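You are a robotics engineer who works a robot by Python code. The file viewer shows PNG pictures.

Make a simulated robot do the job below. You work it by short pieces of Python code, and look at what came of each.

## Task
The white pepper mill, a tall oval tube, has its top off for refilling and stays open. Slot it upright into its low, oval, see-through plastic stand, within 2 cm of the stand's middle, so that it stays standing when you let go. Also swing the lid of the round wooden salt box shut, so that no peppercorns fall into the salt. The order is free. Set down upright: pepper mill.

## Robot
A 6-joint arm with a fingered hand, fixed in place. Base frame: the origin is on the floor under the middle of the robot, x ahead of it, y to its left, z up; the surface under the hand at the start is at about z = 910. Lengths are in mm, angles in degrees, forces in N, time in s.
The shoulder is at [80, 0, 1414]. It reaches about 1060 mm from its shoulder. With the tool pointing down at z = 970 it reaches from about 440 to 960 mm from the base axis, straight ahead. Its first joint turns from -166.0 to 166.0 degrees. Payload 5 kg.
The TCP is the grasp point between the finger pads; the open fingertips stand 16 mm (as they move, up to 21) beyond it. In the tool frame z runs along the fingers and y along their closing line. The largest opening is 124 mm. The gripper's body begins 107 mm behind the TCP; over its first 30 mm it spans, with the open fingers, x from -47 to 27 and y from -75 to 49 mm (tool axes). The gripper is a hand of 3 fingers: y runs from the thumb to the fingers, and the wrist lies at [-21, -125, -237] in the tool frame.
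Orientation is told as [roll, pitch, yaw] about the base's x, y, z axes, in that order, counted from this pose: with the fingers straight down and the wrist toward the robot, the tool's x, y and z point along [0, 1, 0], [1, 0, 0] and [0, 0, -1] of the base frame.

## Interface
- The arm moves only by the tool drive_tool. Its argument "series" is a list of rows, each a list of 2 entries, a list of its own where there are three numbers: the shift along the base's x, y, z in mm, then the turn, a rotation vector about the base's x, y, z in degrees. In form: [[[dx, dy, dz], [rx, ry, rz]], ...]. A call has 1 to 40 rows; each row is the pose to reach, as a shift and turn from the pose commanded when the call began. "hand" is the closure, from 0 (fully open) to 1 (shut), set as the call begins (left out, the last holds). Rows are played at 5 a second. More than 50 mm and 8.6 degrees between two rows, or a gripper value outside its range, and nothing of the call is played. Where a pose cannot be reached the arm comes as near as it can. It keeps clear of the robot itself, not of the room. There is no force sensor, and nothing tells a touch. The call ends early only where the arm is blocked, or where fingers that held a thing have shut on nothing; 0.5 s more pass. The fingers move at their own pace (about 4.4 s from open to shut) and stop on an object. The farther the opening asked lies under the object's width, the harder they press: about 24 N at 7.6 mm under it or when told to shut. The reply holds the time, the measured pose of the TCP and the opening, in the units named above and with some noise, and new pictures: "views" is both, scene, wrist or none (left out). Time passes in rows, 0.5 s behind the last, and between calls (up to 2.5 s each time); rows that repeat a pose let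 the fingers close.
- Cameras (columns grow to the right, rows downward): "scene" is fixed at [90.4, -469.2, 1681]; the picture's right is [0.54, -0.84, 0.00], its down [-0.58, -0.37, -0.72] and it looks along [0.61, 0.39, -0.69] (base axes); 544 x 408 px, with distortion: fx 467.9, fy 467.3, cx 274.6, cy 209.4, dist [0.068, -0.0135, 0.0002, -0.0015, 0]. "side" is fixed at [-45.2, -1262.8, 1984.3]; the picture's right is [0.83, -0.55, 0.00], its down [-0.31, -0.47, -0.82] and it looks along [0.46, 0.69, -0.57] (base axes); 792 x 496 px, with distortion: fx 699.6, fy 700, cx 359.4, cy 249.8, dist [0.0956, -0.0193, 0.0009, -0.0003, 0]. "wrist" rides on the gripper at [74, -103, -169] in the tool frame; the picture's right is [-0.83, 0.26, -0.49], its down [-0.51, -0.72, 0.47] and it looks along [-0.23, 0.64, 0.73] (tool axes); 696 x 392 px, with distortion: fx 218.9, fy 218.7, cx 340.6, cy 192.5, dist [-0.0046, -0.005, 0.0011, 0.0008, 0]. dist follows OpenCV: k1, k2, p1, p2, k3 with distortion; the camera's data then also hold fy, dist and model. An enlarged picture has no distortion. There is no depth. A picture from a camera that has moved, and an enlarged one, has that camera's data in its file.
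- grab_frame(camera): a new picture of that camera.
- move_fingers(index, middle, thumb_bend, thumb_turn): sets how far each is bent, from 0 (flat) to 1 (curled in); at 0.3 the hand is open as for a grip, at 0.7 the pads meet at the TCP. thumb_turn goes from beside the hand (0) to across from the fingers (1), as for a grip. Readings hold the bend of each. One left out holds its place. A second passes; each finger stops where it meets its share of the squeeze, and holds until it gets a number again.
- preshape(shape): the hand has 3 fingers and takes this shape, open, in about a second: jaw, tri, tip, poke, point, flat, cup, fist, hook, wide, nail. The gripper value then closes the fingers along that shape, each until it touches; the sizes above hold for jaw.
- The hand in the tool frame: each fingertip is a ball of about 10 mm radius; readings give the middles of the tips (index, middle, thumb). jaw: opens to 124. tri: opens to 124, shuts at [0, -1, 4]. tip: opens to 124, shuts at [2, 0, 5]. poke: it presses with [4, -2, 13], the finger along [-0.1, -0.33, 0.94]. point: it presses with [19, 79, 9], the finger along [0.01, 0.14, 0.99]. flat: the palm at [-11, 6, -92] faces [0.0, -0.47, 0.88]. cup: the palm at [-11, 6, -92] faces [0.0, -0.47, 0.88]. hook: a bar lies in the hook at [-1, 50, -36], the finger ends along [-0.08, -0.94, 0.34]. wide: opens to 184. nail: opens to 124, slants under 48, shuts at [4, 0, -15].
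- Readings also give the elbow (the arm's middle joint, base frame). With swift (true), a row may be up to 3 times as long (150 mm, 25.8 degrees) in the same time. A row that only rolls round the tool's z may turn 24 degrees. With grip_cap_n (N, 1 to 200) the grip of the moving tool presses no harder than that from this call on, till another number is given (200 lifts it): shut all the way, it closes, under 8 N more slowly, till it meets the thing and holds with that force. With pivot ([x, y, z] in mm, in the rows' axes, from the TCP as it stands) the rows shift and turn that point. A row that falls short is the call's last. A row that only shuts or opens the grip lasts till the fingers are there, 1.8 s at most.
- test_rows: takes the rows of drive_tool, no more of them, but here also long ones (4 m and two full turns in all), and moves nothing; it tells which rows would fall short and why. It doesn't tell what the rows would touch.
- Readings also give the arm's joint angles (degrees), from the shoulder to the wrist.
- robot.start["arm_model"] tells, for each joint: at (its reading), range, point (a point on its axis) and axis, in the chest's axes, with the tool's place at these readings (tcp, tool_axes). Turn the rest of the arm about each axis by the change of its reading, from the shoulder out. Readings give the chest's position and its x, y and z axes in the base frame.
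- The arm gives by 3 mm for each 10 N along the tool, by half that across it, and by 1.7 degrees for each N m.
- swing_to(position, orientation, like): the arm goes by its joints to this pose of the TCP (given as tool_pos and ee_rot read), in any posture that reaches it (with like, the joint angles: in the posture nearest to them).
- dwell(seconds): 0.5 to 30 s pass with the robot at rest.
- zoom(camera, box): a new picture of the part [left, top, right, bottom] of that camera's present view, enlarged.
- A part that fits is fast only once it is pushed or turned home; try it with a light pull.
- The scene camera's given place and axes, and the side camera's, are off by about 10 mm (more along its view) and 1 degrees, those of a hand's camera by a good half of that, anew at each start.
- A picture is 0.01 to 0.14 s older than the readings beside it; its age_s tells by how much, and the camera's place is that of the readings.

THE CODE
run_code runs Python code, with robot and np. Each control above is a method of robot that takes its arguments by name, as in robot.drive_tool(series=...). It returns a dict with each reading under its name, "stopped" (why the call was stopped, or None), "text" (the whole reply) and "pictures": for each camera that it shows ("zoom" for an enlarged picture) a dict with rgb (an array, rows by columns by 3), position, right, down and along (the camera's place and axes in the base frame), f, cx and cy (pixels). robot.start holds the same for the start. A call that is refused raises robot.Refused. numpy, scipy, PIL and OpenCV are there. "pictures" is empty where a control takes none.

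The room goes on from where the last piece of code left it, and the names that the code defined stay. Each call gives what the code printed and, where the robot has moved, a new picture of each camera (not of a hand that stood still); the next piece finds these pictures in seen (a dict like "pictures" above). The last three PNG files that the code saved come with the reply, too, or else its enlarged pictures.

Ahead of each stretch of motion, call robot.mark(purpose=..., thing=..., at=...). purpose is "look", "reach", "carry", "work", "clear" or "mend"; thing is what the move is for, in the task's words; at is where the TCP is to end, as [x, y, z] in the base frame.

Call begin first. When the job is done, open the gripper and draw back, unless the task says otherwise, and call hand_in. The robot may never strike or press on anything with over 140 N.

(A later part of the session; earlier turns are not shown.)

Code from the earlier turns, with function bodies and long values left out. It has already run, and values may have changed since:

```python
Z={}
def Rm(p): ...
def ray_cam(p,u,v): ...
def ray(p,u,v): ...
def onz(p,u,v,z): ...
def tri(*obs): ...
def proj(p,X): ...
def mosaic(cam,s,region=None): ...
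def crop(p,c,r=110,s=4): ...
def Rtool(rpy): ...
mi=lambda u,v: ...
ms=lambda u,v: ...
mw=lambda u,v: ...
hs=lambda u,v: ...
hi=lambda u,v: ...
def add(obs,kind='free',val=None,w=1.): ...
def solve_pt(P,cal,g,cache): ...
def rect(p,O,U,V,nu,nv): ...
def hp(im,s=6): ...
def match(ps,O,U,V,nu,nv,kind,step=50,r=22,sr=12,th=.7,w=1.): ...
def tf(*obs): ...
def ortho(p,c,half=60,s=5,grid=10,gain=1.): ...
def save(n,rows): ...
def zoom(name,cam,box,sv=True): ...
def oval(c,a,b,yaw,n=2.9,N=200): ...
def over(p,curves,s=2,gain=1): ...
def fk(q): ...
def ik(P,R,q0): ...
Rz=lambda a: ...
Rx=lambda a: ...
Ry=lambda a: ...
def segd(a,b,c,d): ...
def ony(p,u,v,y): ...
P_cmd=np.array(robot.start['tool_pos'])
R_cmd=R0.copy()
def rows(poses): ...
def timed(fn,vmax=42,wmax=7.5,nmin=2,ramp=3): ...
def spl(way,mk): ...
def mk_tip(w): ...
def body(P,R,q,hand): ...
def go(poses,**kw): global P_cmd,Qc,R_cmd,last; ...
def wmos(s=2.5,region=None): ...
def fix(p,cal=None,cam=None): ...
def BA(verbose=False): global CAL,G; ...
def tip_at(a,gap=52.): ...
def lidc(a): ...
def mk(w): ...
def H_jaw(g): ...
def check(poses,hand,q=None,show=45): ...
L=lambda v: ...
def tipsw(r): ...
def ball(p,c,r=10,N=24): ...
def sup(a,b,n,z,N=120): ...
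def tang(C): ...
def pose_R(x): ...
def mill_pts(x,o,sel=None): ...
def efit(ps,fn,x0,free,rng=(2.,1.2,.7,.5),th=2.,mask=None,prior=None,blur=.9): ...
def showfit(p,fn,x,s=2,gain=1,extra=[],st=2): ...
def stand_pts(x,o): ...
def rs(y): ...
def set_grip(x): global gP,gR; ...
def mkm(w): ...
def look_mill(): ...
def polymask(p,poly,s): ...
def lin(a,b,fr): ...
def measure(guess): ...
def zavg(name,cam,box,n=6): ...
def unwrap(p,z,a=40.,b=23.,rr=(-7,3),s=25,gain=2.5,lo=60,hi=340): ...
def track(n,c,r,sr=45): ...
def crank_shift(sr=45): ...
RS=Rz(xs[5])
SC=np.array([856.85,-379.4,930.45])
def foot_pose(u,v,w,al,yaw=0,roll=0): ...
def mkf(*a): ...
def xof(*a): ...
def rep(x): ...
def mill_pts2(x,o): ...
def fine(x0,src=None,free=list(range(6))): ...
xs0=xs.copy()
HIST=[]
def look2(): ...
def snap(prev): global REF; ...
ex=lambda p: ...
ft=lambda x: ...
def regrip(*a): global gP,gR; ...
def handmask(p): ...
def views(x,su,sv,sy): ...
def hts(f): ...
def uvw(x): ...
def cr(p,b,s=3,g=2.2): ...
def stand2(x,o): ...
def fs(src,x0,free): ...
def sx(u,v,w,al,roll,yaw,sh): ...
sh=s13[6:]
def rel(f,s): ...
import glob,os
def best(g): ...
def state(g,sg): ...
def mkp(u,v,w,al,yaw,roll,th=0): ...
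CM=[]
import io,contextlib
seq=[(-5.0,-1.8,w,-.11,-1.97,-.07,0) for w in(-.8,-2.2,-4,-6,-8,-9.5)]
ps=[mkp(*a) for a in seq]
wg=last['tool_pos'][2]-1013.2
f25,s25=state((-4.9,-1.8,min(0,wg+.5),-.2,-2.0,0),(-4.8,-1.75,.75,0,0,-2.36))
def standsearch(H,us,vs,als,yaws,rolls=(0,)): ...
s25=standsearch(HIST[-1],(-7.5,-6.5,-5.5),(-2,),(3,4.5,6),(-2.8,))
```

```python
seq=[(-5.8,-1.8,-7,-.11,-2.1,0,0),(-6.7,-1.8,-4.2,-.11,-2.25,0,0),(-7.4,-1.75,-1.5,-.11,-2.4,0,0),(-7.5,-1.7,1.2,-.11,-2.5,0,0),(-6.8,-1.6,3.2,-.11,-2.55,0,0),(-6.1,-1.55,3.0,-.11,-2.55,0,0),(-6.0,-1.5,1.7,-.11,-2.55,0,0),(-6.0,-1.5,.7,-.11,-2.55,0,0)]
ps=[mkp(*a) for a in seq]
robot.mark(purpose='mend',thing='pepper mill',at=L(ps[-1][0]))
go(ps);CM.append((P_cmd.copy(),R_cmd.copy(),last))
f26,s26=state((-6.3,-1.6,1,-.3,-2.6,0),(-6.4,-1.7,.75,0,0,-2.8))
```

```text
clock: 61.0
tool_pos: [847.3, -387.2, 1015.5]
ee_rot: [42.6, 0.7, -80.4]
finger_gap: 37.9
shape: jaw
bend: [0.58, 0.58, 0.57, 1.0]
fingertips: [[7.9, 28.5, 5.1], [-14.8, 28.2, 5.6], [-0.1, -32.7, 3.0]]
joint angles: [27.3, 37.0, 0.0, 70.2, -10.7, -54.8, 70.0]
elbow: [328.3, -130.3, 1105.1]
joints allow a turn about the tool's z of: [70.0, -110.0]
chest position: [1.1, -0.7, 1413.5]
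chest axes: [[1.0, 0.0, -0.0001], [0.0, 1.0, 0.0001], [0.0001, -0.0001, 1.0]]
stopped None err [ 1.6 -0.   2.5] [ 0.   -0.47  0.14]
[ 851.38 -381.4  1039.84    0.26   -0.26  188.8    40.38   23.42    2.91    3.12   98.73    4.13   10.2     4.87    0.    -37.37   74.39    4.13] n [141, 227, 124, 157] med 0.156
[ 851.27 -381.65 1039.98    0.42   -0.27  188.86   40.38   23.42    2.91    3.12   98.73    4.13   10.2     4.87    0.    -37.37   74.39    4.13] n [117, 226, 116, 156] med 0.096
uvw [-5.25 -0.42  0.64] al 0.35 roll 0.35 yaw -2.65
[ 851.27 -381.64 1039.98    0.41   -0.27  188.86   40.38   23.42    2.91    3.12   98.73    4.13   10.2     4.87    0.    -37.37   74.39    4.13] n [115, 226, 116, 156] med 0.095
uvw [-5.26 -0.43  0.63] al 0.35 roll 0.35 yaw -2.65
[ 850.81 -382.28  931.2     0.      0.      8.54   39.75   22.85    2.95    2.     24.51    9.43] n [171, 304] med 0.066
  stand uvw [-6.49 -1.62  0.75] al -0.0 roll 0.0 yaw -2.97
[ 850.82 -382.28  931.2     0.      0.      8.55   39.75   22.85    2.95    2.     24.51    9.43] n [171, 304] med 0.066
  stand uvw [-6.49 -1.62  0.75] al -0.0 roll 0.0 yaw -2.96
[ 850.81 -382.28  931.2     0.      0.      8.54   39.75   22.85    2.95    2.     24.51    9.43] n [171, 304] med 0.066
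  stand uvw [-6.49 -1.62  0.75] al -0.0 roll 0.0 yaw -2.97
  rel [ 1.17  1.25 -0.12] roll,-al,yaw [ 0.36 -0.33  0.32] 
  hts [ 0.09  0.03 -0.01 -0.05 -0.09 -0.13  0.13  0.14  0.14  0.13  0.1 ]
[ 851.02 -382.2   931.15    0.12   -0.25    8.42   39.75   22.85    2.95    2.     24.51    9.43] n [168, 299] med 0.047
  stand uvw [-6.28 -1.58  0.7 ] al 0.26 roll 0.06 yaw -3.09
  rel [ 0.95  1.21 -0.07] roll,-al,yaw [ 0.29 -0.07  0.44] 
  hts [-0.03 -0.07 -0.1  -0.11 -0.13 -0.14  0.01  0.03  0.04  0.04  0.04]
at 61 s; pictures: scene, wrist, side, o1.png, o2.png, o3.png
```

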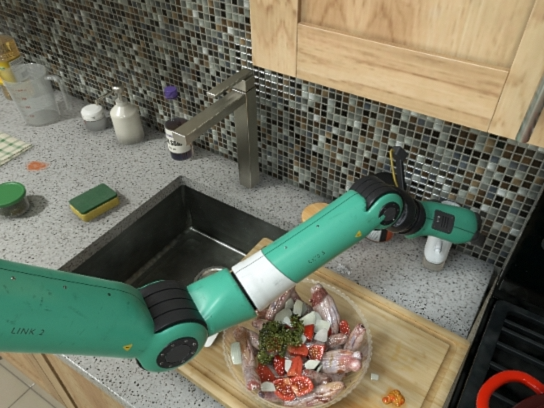

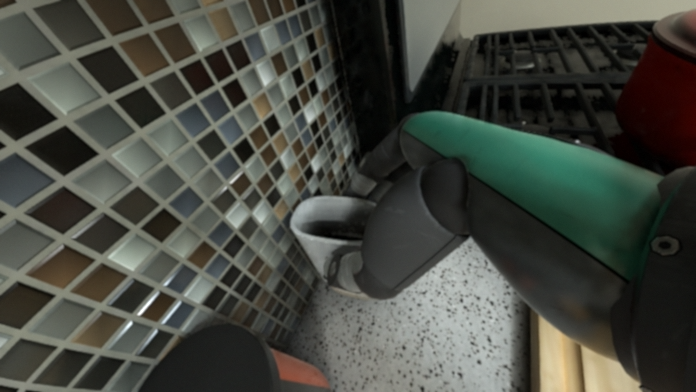

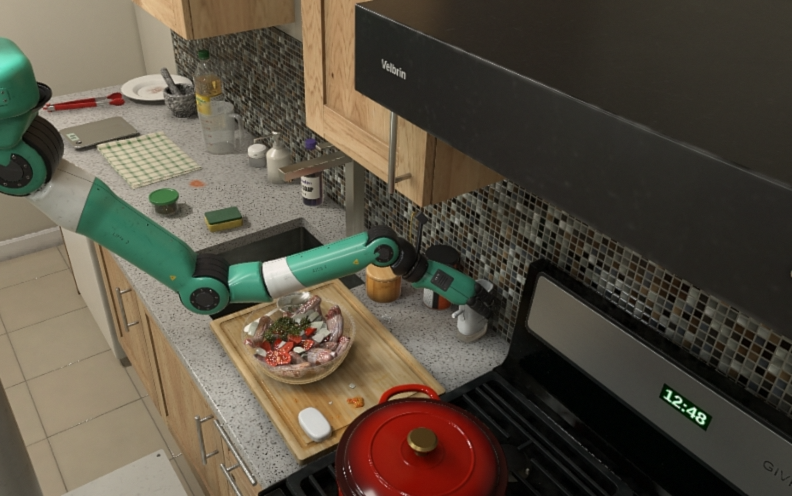

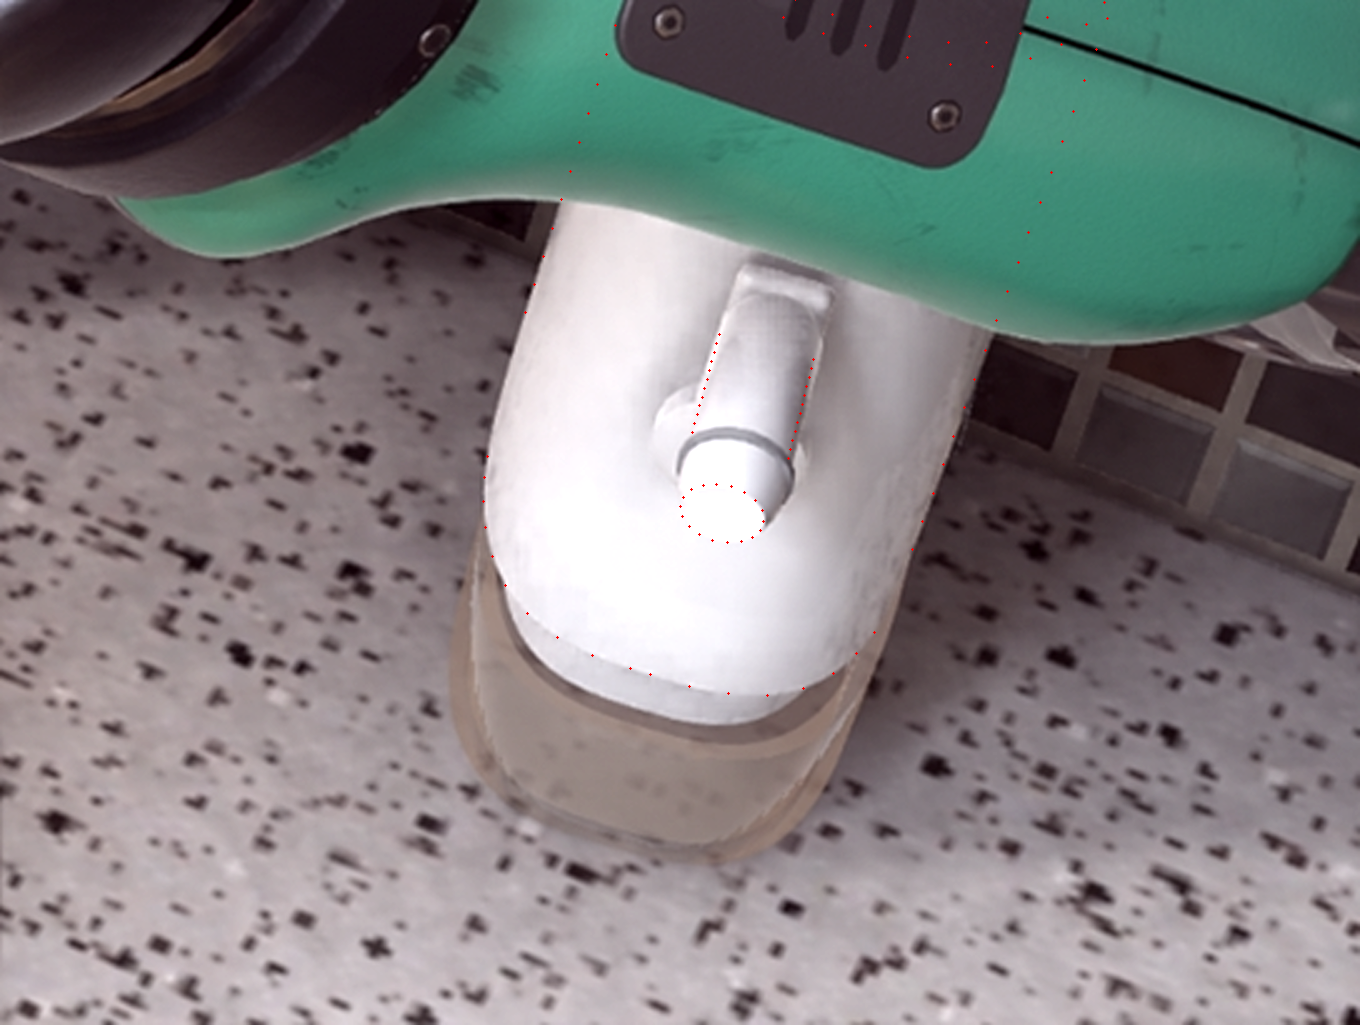

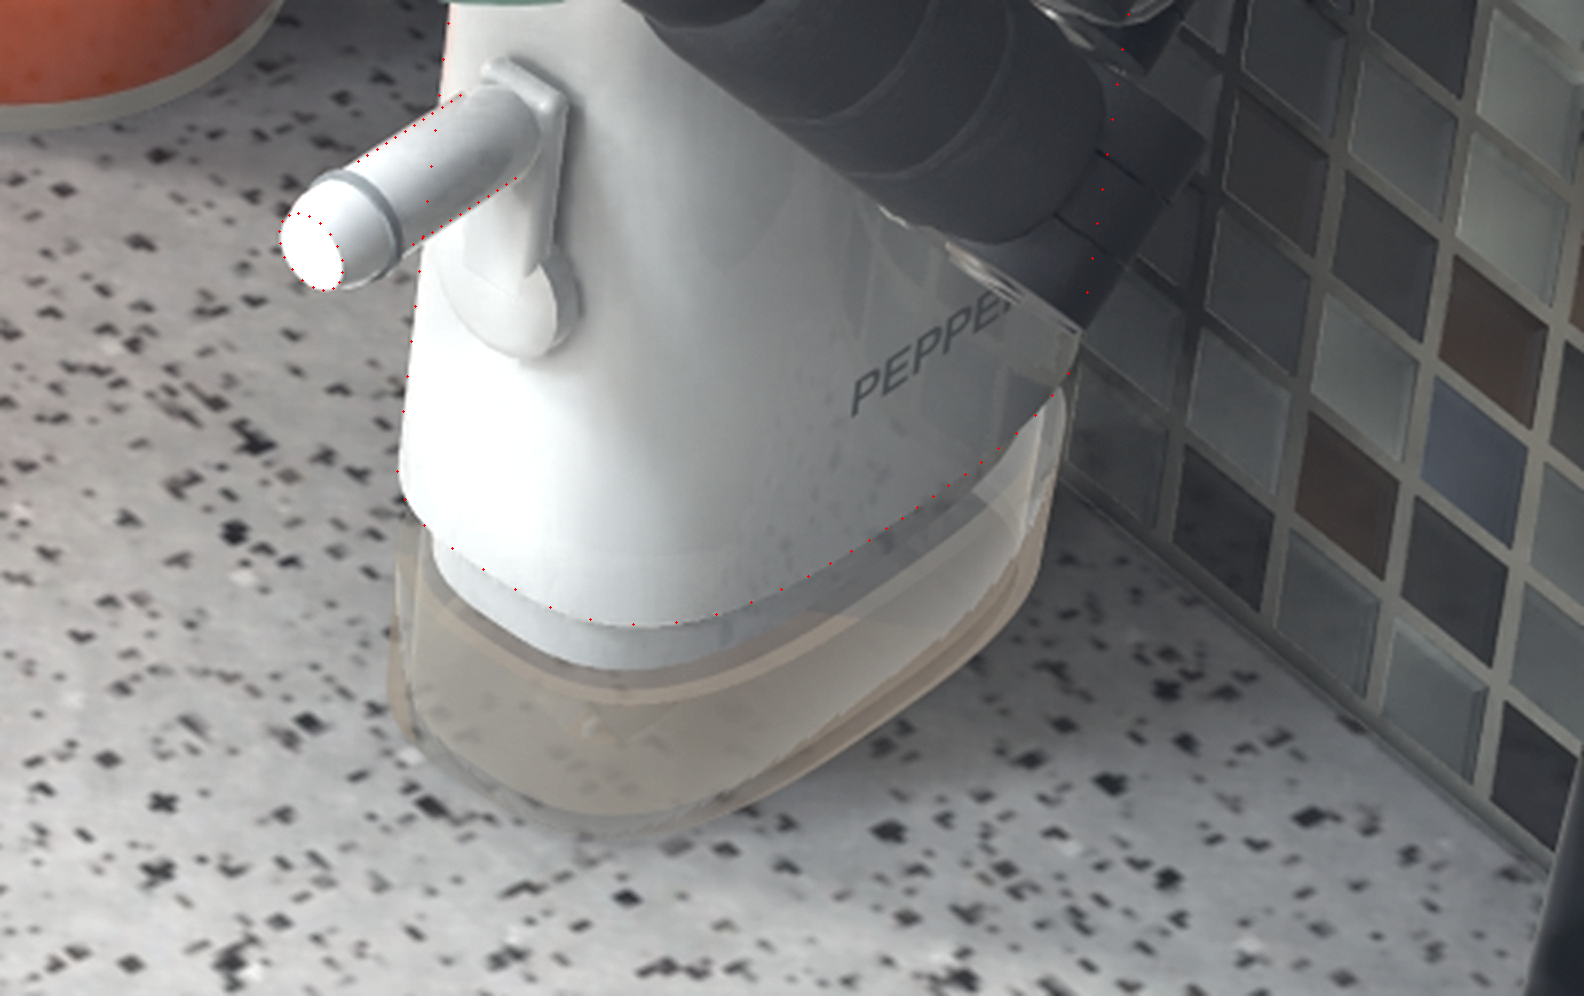

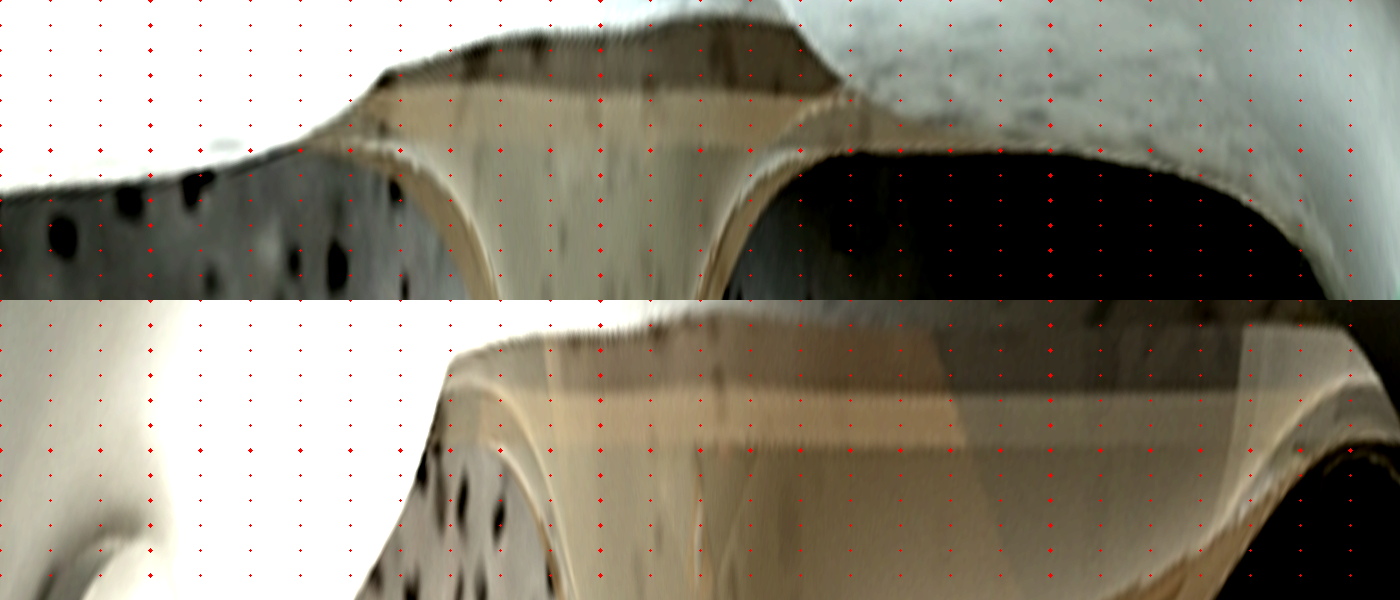

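```python
regrip(-5.26,-.43,.63,.35,-2.65,.35)
seq=[(-5.65,-1.1,.7,.35,-2.65,.35,0),(-6.0,-1.75,.55,.35,-2.65,.35,0)]
ps=[mkp(*a) for a in seq]
robot.mark(purpose='carry',thing='pepper mill',at=L(ps[-1][0]))
go(ps);CM.append((P_cmd.copy(),R_cmd.copy(),last))
f27,s27=state((-6.1,-1.4,.45,.25,-2.65,.25),(-6.5,-1.65,.75,0,0,-2.97))
```

```text
clock: 61.6
tool_pos: [847.5, -389.3, 1013.7]
ee_rot: [42.6, 0.7, -80.4]
finger_gap: 37.9
shape: jaw
bend: [0.58, 0.58, 0.57, 1.0]
fingertips: [[7.9, 28.5, 5.1], [-14.8, 28.2, 5.6], [-0.1, -32.7, 3.0]]
joint angles: [27.4, 37.1, 0.0, 70.0, -10.6, -54.6, 69.9]
elbow: [329.1, -130.6, 1104.9]
joints allow a turn about the tool's z of: [70.0, -100.0]
chest position: [1.0, -0.8, 1413.5]
chest axes: [[1.0, 0.0, -0.0001], [0.0, 1.0, 0.0001], [0.0001, -0.0001, 1.0]]
stopped None err [ 2.2 -0.7  0.8] [ 0.   -0.47  0.14]
[ 851.46 -382.62 1039.29    0.26   -0.25  188.81   40.38   23.42    2.91    3.12   98.73    4.13   10.2     4.87    0.    -37.37   74.39    4.13] n [144, 215, 128, 158] med 0.153
[ 851.34 -382.78 1039.41    0.36   -0.29  188.89   40.38   23.42    2.91    3.12   98.73    4.13   10.2     4.87    0.    -37.37   74.39    4.13] n [122, 220, 120, 154] med 0.095
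uvw [-5.4  -1.65  0.06] al 0.35 roll 0.3 yaw -2.62
[ 851.34 -382.78 1039.41    0.36   -0.29  188.89   40.38   23.42    2.91    3.12   98.73    4.13   10.2     4.87    0.    -37.37   74.39    4.13] n [122, 220, 120, 154] med 0.098
uvw [-5.4  -1.65  0.06] al 0.35 roll 0.3 yaw -2.62
[ 850.81 -382.28  931.2     0.      0.      8.52   39.75   22.85    2.95    2.     24.51    9.43] n [175, 306] med 0.068
  stand uvw [-6.49 -1.62  0.75] al -0.0 roll 0.0 yaw -2.99
[ 850.81 -382.28  931.2     0.      0.      8.52   39.75   22.85    2.95    2.     24.51    9.43] n [175, 306] med 0.068
  stand uvw [-6.49 -1.62  0.75] al -0.0 roll 0.0 yaw -2.99
[ 850.81 -382.28  931.2     0.      0.      8.52   39.75   22.85    2.95    2.     24.51    9.43] n [175, 306] med 0.068
  stand uvw [-6.49 -1.62  0.75] al -0.0 roll 0.0 yaw -2.99
  rel [ 1.09  0.02 -0.69] roll,-al,yaw [ 0.31 -0.34  0.37] 
  hts [-0.47 -0.52 -0.56 -0.59 -0.64 -0.68 -0.43 -0.43 -0.43 -0.45 -0.48]
[ 851.02 -382.22  931.18    0.1    -0.29    8.38   39.75   22.85    2.95    2.     24.51    9.43] n [173, 304] med 0.055
  stand uvw [-6.28 -1.6   0.73] al 0.3 roll 0.04 yaw -3.13
  rel [ 0.88 -0.   -0.67] roll,-al,yaw [ 0.26 -0.04  0.51] 
  hts [-0.64 -0.68 -0.7  -0.71 -0.73 -0.74 -0.61 -0.59 -0.58 -0.57 -0.57]
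at 62 s; pictures: scene, wrist, side, o1.png, o2.png, o3.png
```

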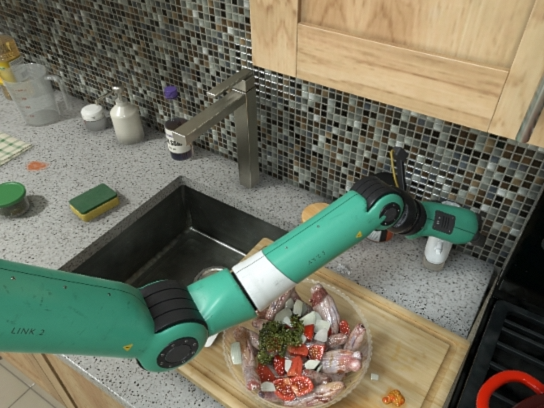

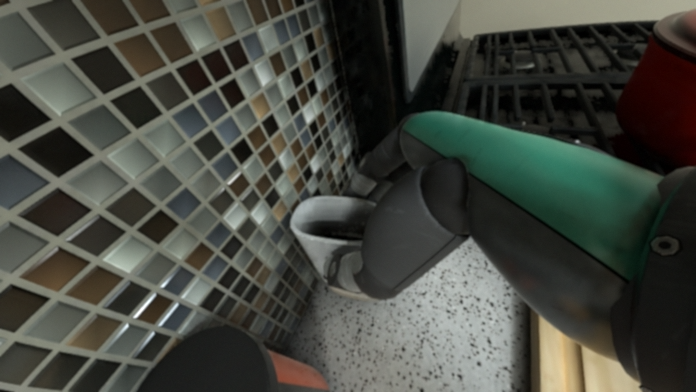

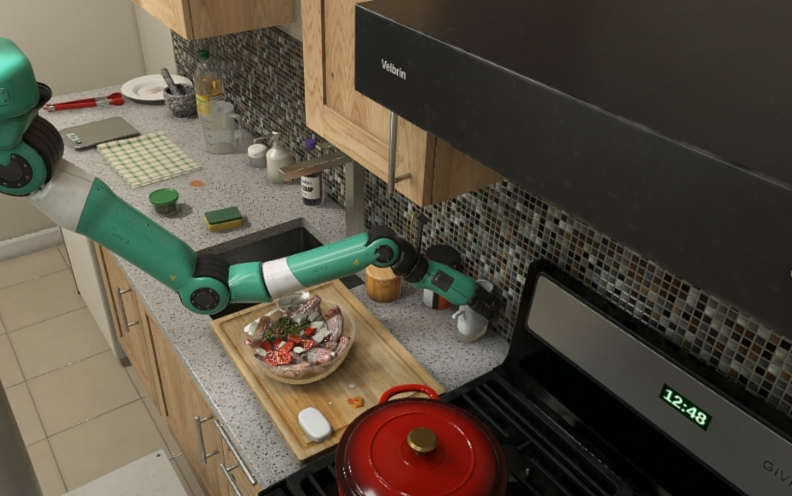

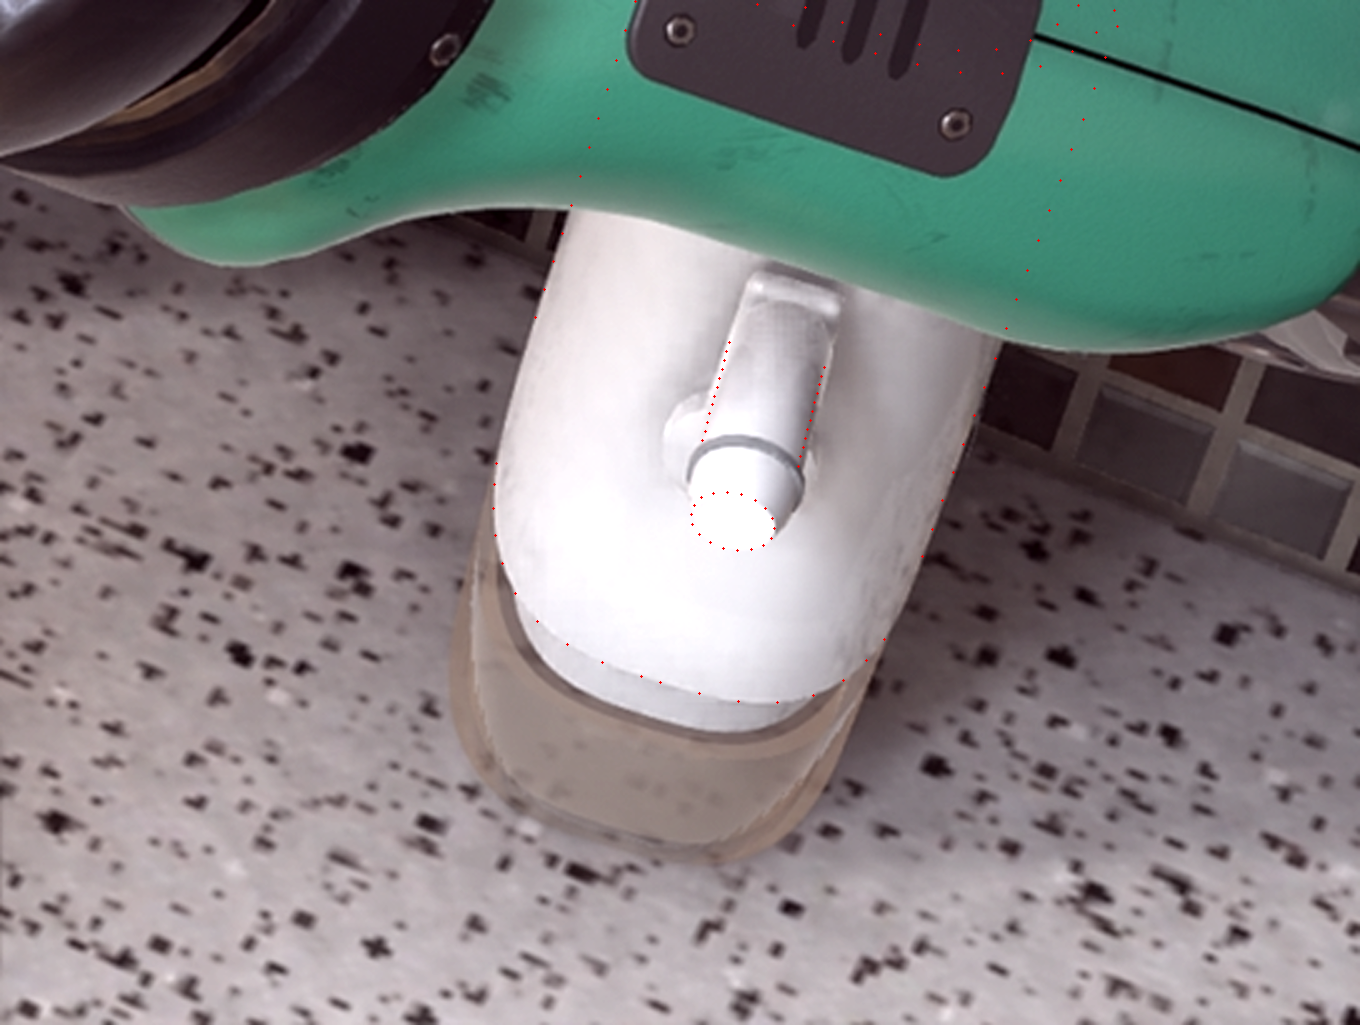

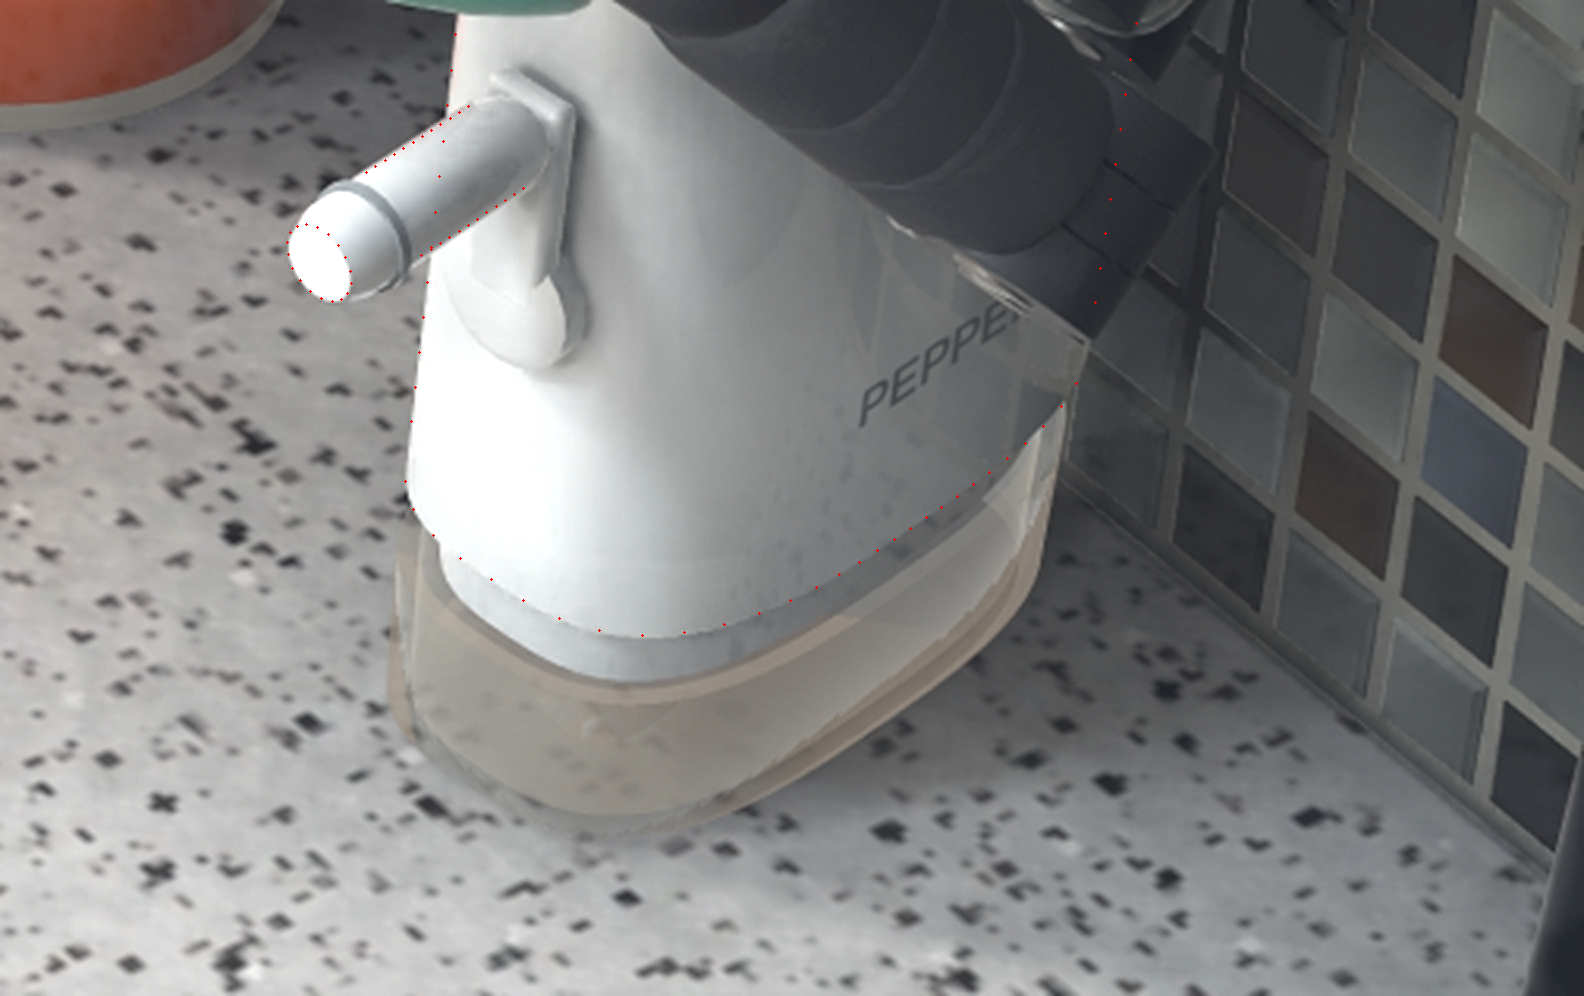

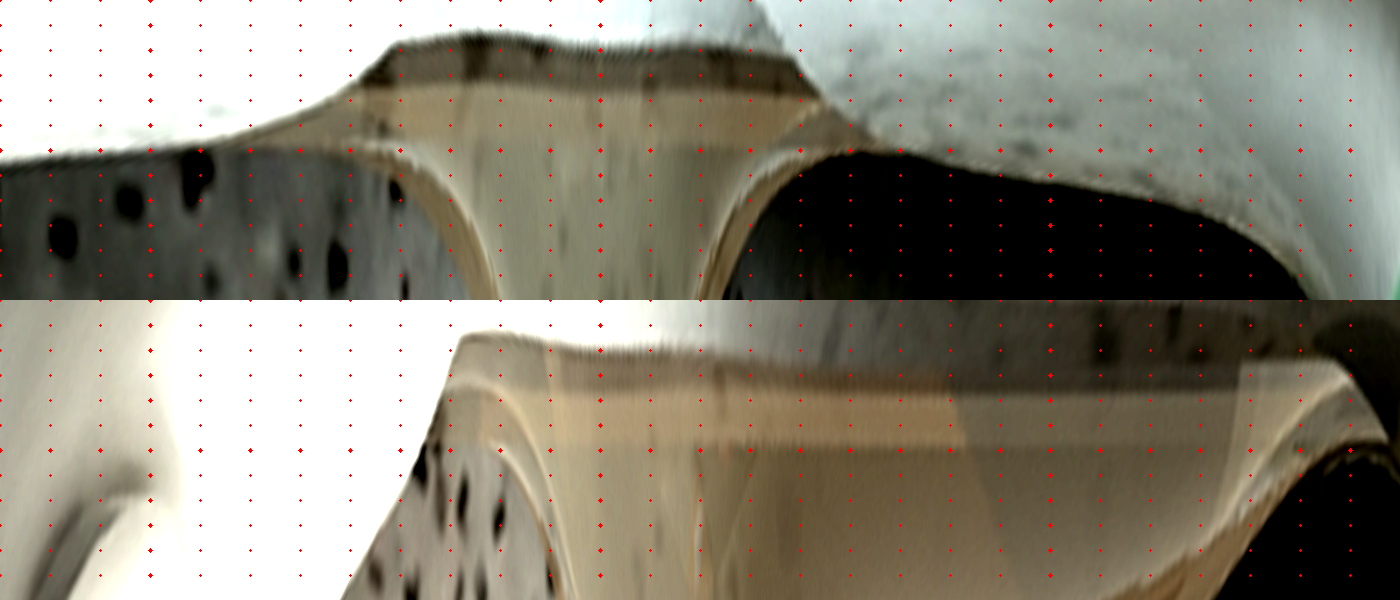

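```python
regrip(-5.4,-1.65,.06,.35,-2.62,.3)
seq=[(-5.7,-1.65,.5,.25,-2.62,.3,0),(-6.15,-1.65,.45,.15,-2.62,.3,0)]
ps=[mkp(*a) for a in seq]
robot.mark(purpose='carry',thing='pepper mill',at=L(ps[-1][0]))
go(ps);CM.append((P_cmd.copy(),R_cmd.copy(),last))
f28,s28=state((-6.0,-1.6,.3,.2,-2.65,.25),(-6.5,-1.65,.75,0,0,-2.97))
```

```text
clock: 62.2
tool_pos: [846.5, -388.9, 1013.2]
ee_rot: [42.0, 0.4, -80.4]
finger_gap: 37.9
shape: jaw
bend: [0.58, 0.58, 0.57, 1.0]
fingertips: [[7.9, 28.5, 5.1], [-14.8, 28.2, 5.6], [-0.1, -32.7, 3.0]]
joint angles: [27.4, 37.2, 0.0, 70.0, -10.9, -54.9, 69.7]
elbow: [329.9, -129.7, 1107.7]
joints allow a turn about the tool's z of: [70.0, -110.0]
chest position: [1.1, -0.7, 1413.5]
chest axes: [[1.0, 0.0, -0.0001], [0.0, 1.0, 0.0], [0.0001, 0.0, 1.0]]
stopped None err [ 1.7 -0.2 -0.1] [-0.36 -0.13  0.14]
[ 850.64 -383.67 1039.63   -0.02    0.11  188.84   40.38   23.42    2.91    3.12   98.73    4.13   10.2     4.87    0.    -37.37   74.39    4.13] n [139, 217, 125, 158] med 0.158
[ 850.5  -383.86 1039.75    0.1     0.05  188.91   40.38   23.42    2.91    3.12   98.73    4.13   10.2     4.87    0.    -37.37   74.39    4.13] n [122, 225, 119, 159] med 0.096
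uvw [-7.17 -2.9   0.4 ] al -0.03 roll 0.11 yaw -2.6
[ 850.5  -383.85 1039.74    0.1     0.05  188.91   40.38   23.42    2.91    3.12   98.73    4.13   10.2     4.87    0.    -37.37   74.39    4.13] n [122, 225, 119, 159] med 0.095
uvw [-7.17 -2.9   0.39] al -0.03 roll 0.1 yaw -2.6
[ 851.52 -382.84  931.2     0.      0.      9.89   39.75   22.85    2.95    2.     24.51    9.43] n [122, 258] med 0.075
  stand uvw [-5.91 -2.3   0.75] al -0.0 roll 0.0 yaw -1.62
[ 851.51 -382.84  931.2     0.      0.      9.89   39.75   22.85    2.95    2.     24.51    9.43] n [123, 259] med 0.086
  stand uvw [-5.92 -2.3   0.75] al -0.0 roll 0.0 yaw -1.62
[ 851.51 -382.84  931.2     0.      0.      9.89   39.75   22.85    2.95    2.     24.51    9.43] n [122, 259] med 0.086
  stand uvw [-5.91 -2.3   0.75] al -0.0 roll 0.0 yaw -1.62
  rel [-1.24 -0.63 -0.36] roll,-al,yaw [ 0.1   0.04 -0.98] 
  hts [-0.38 -0.39 -0.4  -0.4  -0.4  -0.4  -0.36 -0.35 -0.35 -0.34 -0.34]
[ 852.26 -382.88  931.5     0.35   -1.59    9.23   39.75   22.85    2.95    2.     24.51    9.43] n [119, 277] med 0.087
  stand uvw [-5.19 -2.49  1.05] al 1.63 roll 0.03 yaw -2.28
  rel [-1.98 -0.49 -0.6 ] roll,-al,yaw [ 0.01  1.67 -0.32] 
  hts [-1.65 -1.62 -1.53 -1.44 -1.3  -1.12 -1.62 -1.53 -1.44 -1.3  -1.12]
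at 62 s; pictures: scene, wrist, side, o1.png, o2.png, o3.png
```

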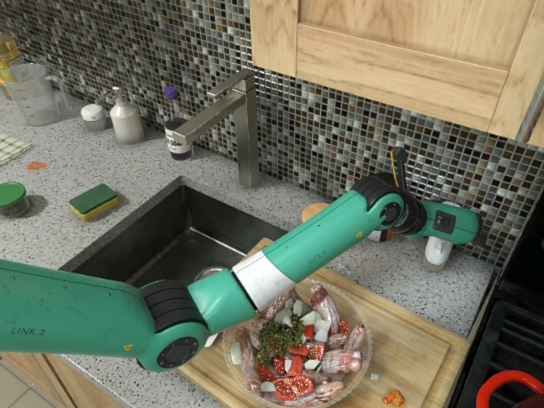

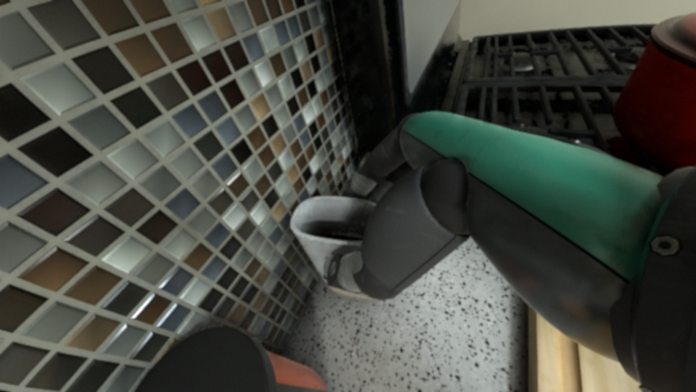

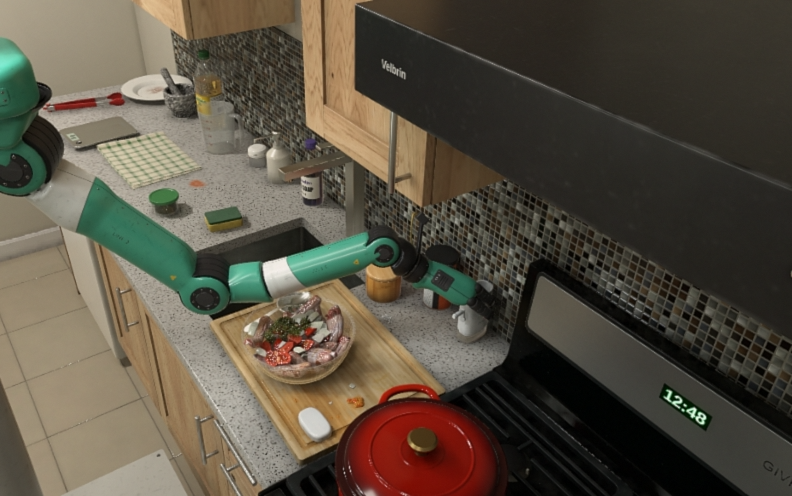

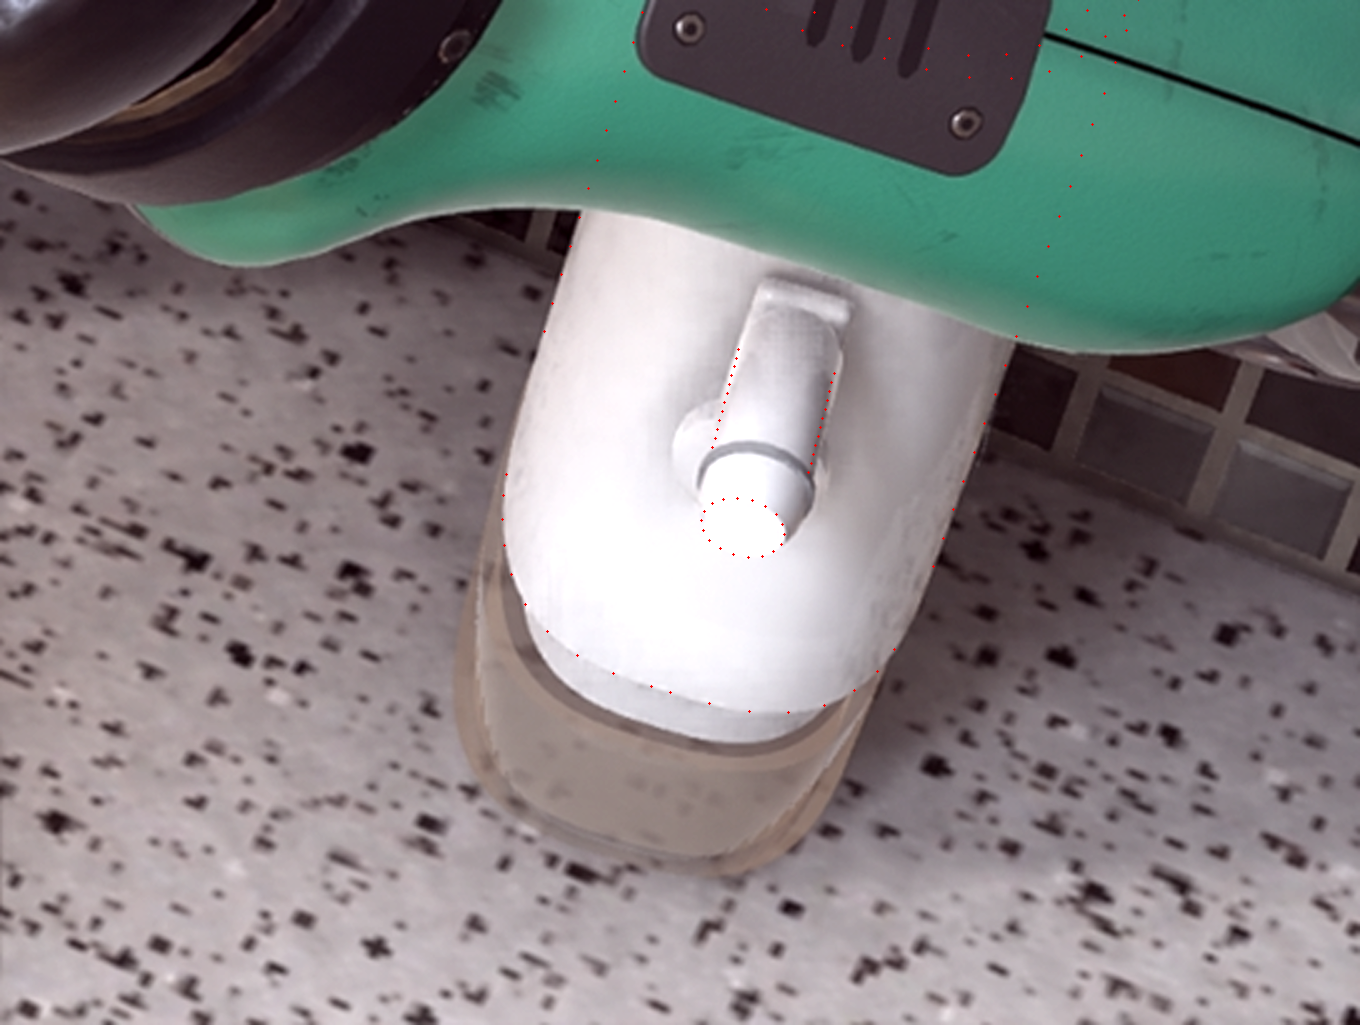

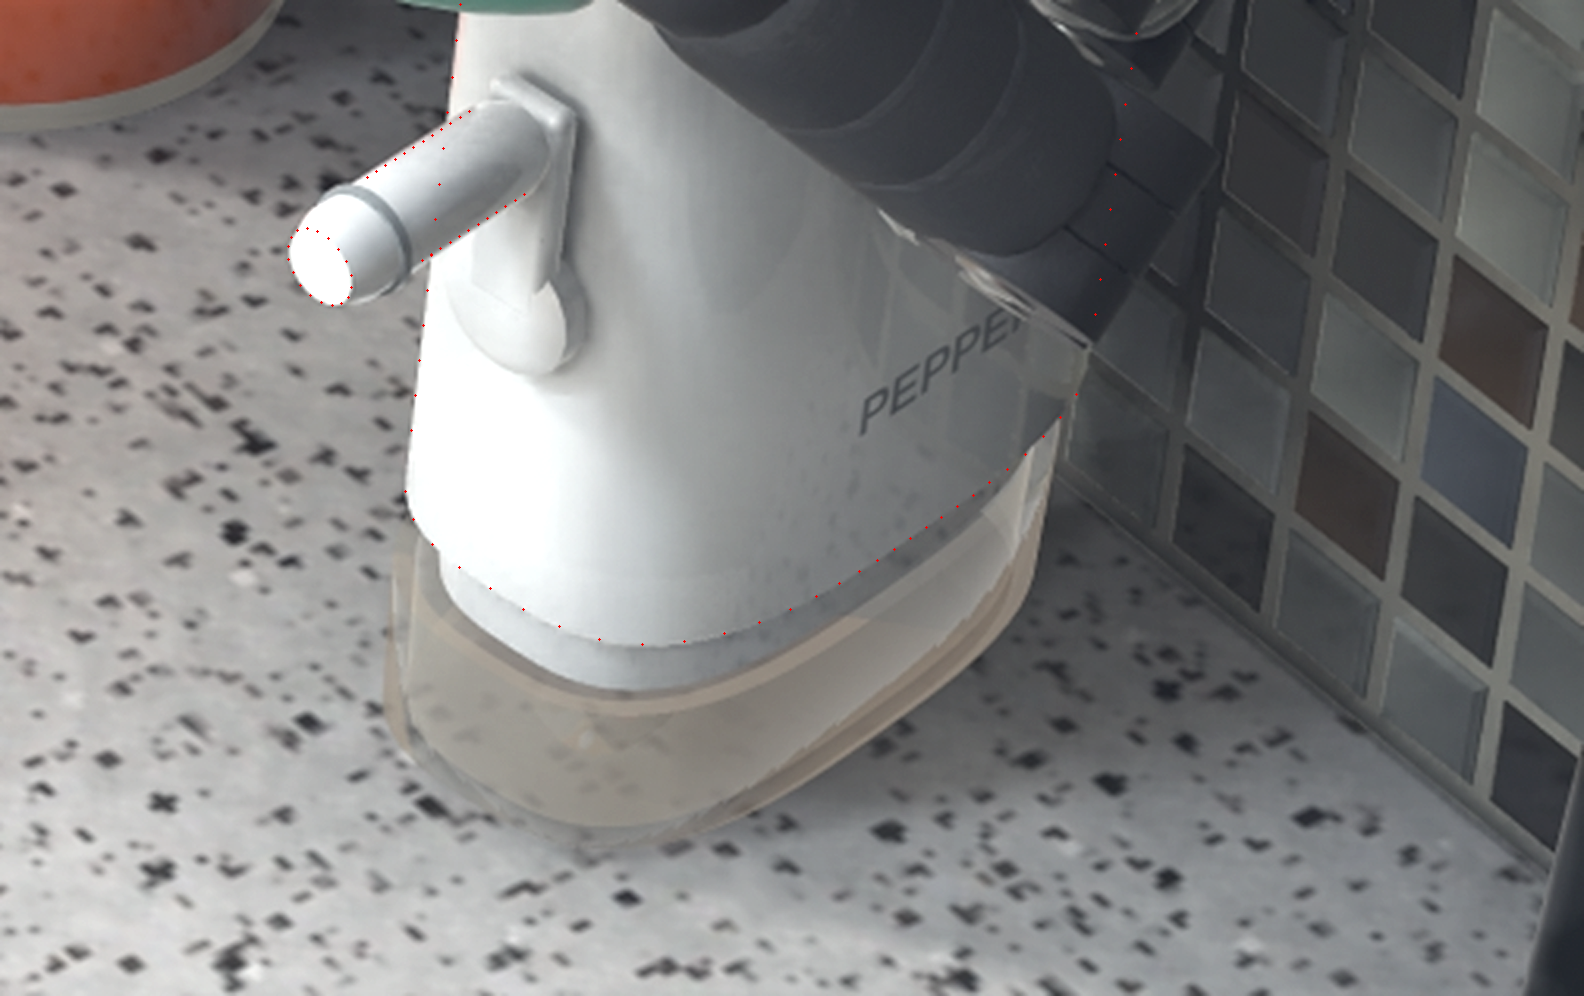

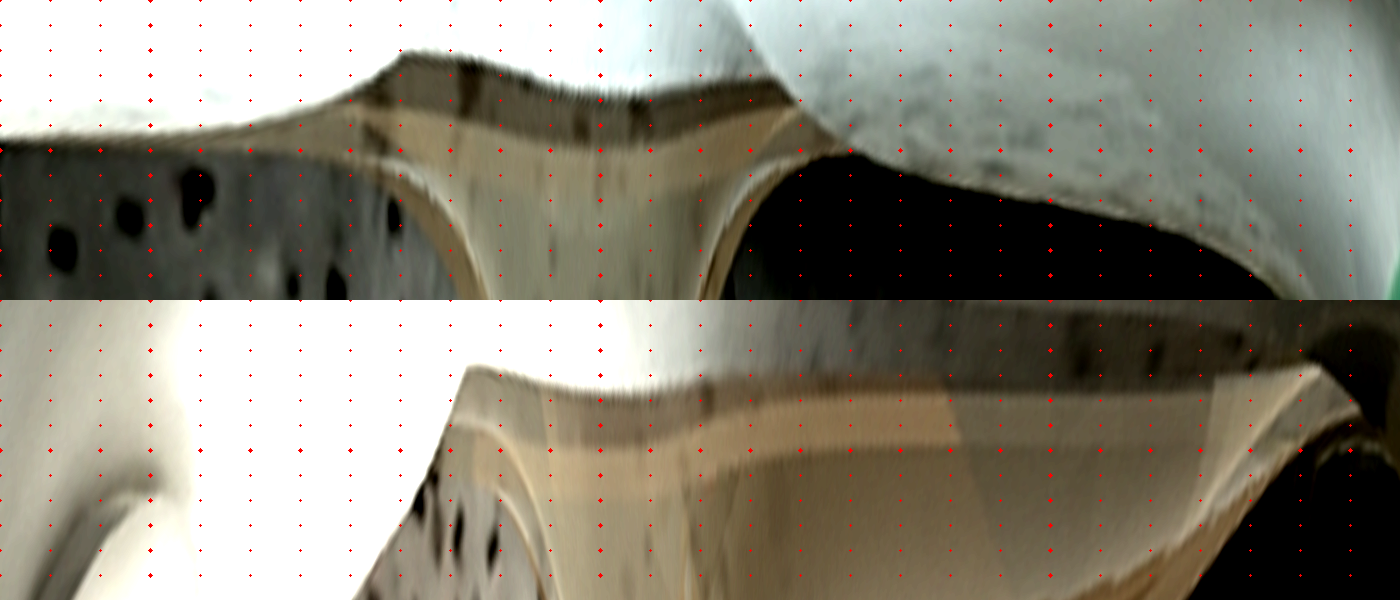

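```python
def standflat(H,f,quiet=True):
    U=uvw(f);res=[]
    for du in(-2,-1,0,1,2):
      for dv in(-.7,.7):
        with contextlib.redirect_stdout(io.StringIO()) as o:
            s=sx(U[0]+du,U[1]+dv,.75,0,0,f[5]-180-xs0[5],sh)
            s=efit([H['s_sc'],H['s_si']],stand2,s,[0,1,5],rng=(1.2,1,1,.8),th=.5,blur=1.4)
            for _ in range(2):s=fs(H,s,[0,1,5])
        ln=o.getvalue().split('\n')
        nn=eval(ln[-3][ln[-3].index(' n [')+3:ln[-3].index(' med')]);res.append((sum(nn),s))
    s=max(res,key=lambda a:a[0])[1];s=fs(H,s,[0,1,5]);rel(f,s);s2=fs(H,s,list(range(6)));rel(f,s2);return s
def state(g,sg=None):
    look2();f=best(g);s=standflat(HIST[-1],f)
    U=RS.T@(s[:3]-SC);views(f,U[0]+.45,U[1]+.2,s[5]-xs0[5]);return f,s
s28=standflat(HIST[-1],f28)
U=RS.T@(s28[:3]-SC);views(f28,U[0]+.45,U[1]+.2,s28[5]-xs0[5])
os.remove('o1.png');os.remove('o2.png')
```

```text
[ 849.36 -383.2   931.2     0.      0.      9.05   39.75   22.85    2.95    2.     24.51    9.43] n [170, 286] med 0.067
  stand uvw [-8.1  -2.23  0.75] al -0.0 roll 0.0 yaw -2.46
  rel [ 0.95 -0.63 -0.36] roll,-al,yaw [ 0.1   0.04 -0.14] 
  hts [-0.38 -0.39 -0.4  -0.4  -0.4  -0.4  -0.36 -0.35 -0.35 -0.34 -0.34]
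[ 849.62 -383.26  931.38    0.16   -0.65    8.76   39.75   22.85    2.95    2.     24.51    9.43] n [176, 288] med 0.064
  stand uvw [-7.86 -2.34  0.93] al 0.67 roll 0.02 yaw -2.75
  rel [ 0.7  -0.53 -0.55] roll,-al,yaw [0.05 0.7  0.15] 
  hts [-0.99 -0.98 -0.95 -0.92 -0.86 -0.78 -0.97 -0.93 -0.89 -0.83 -0.75]
at 62 s; pictures: o3.png
```

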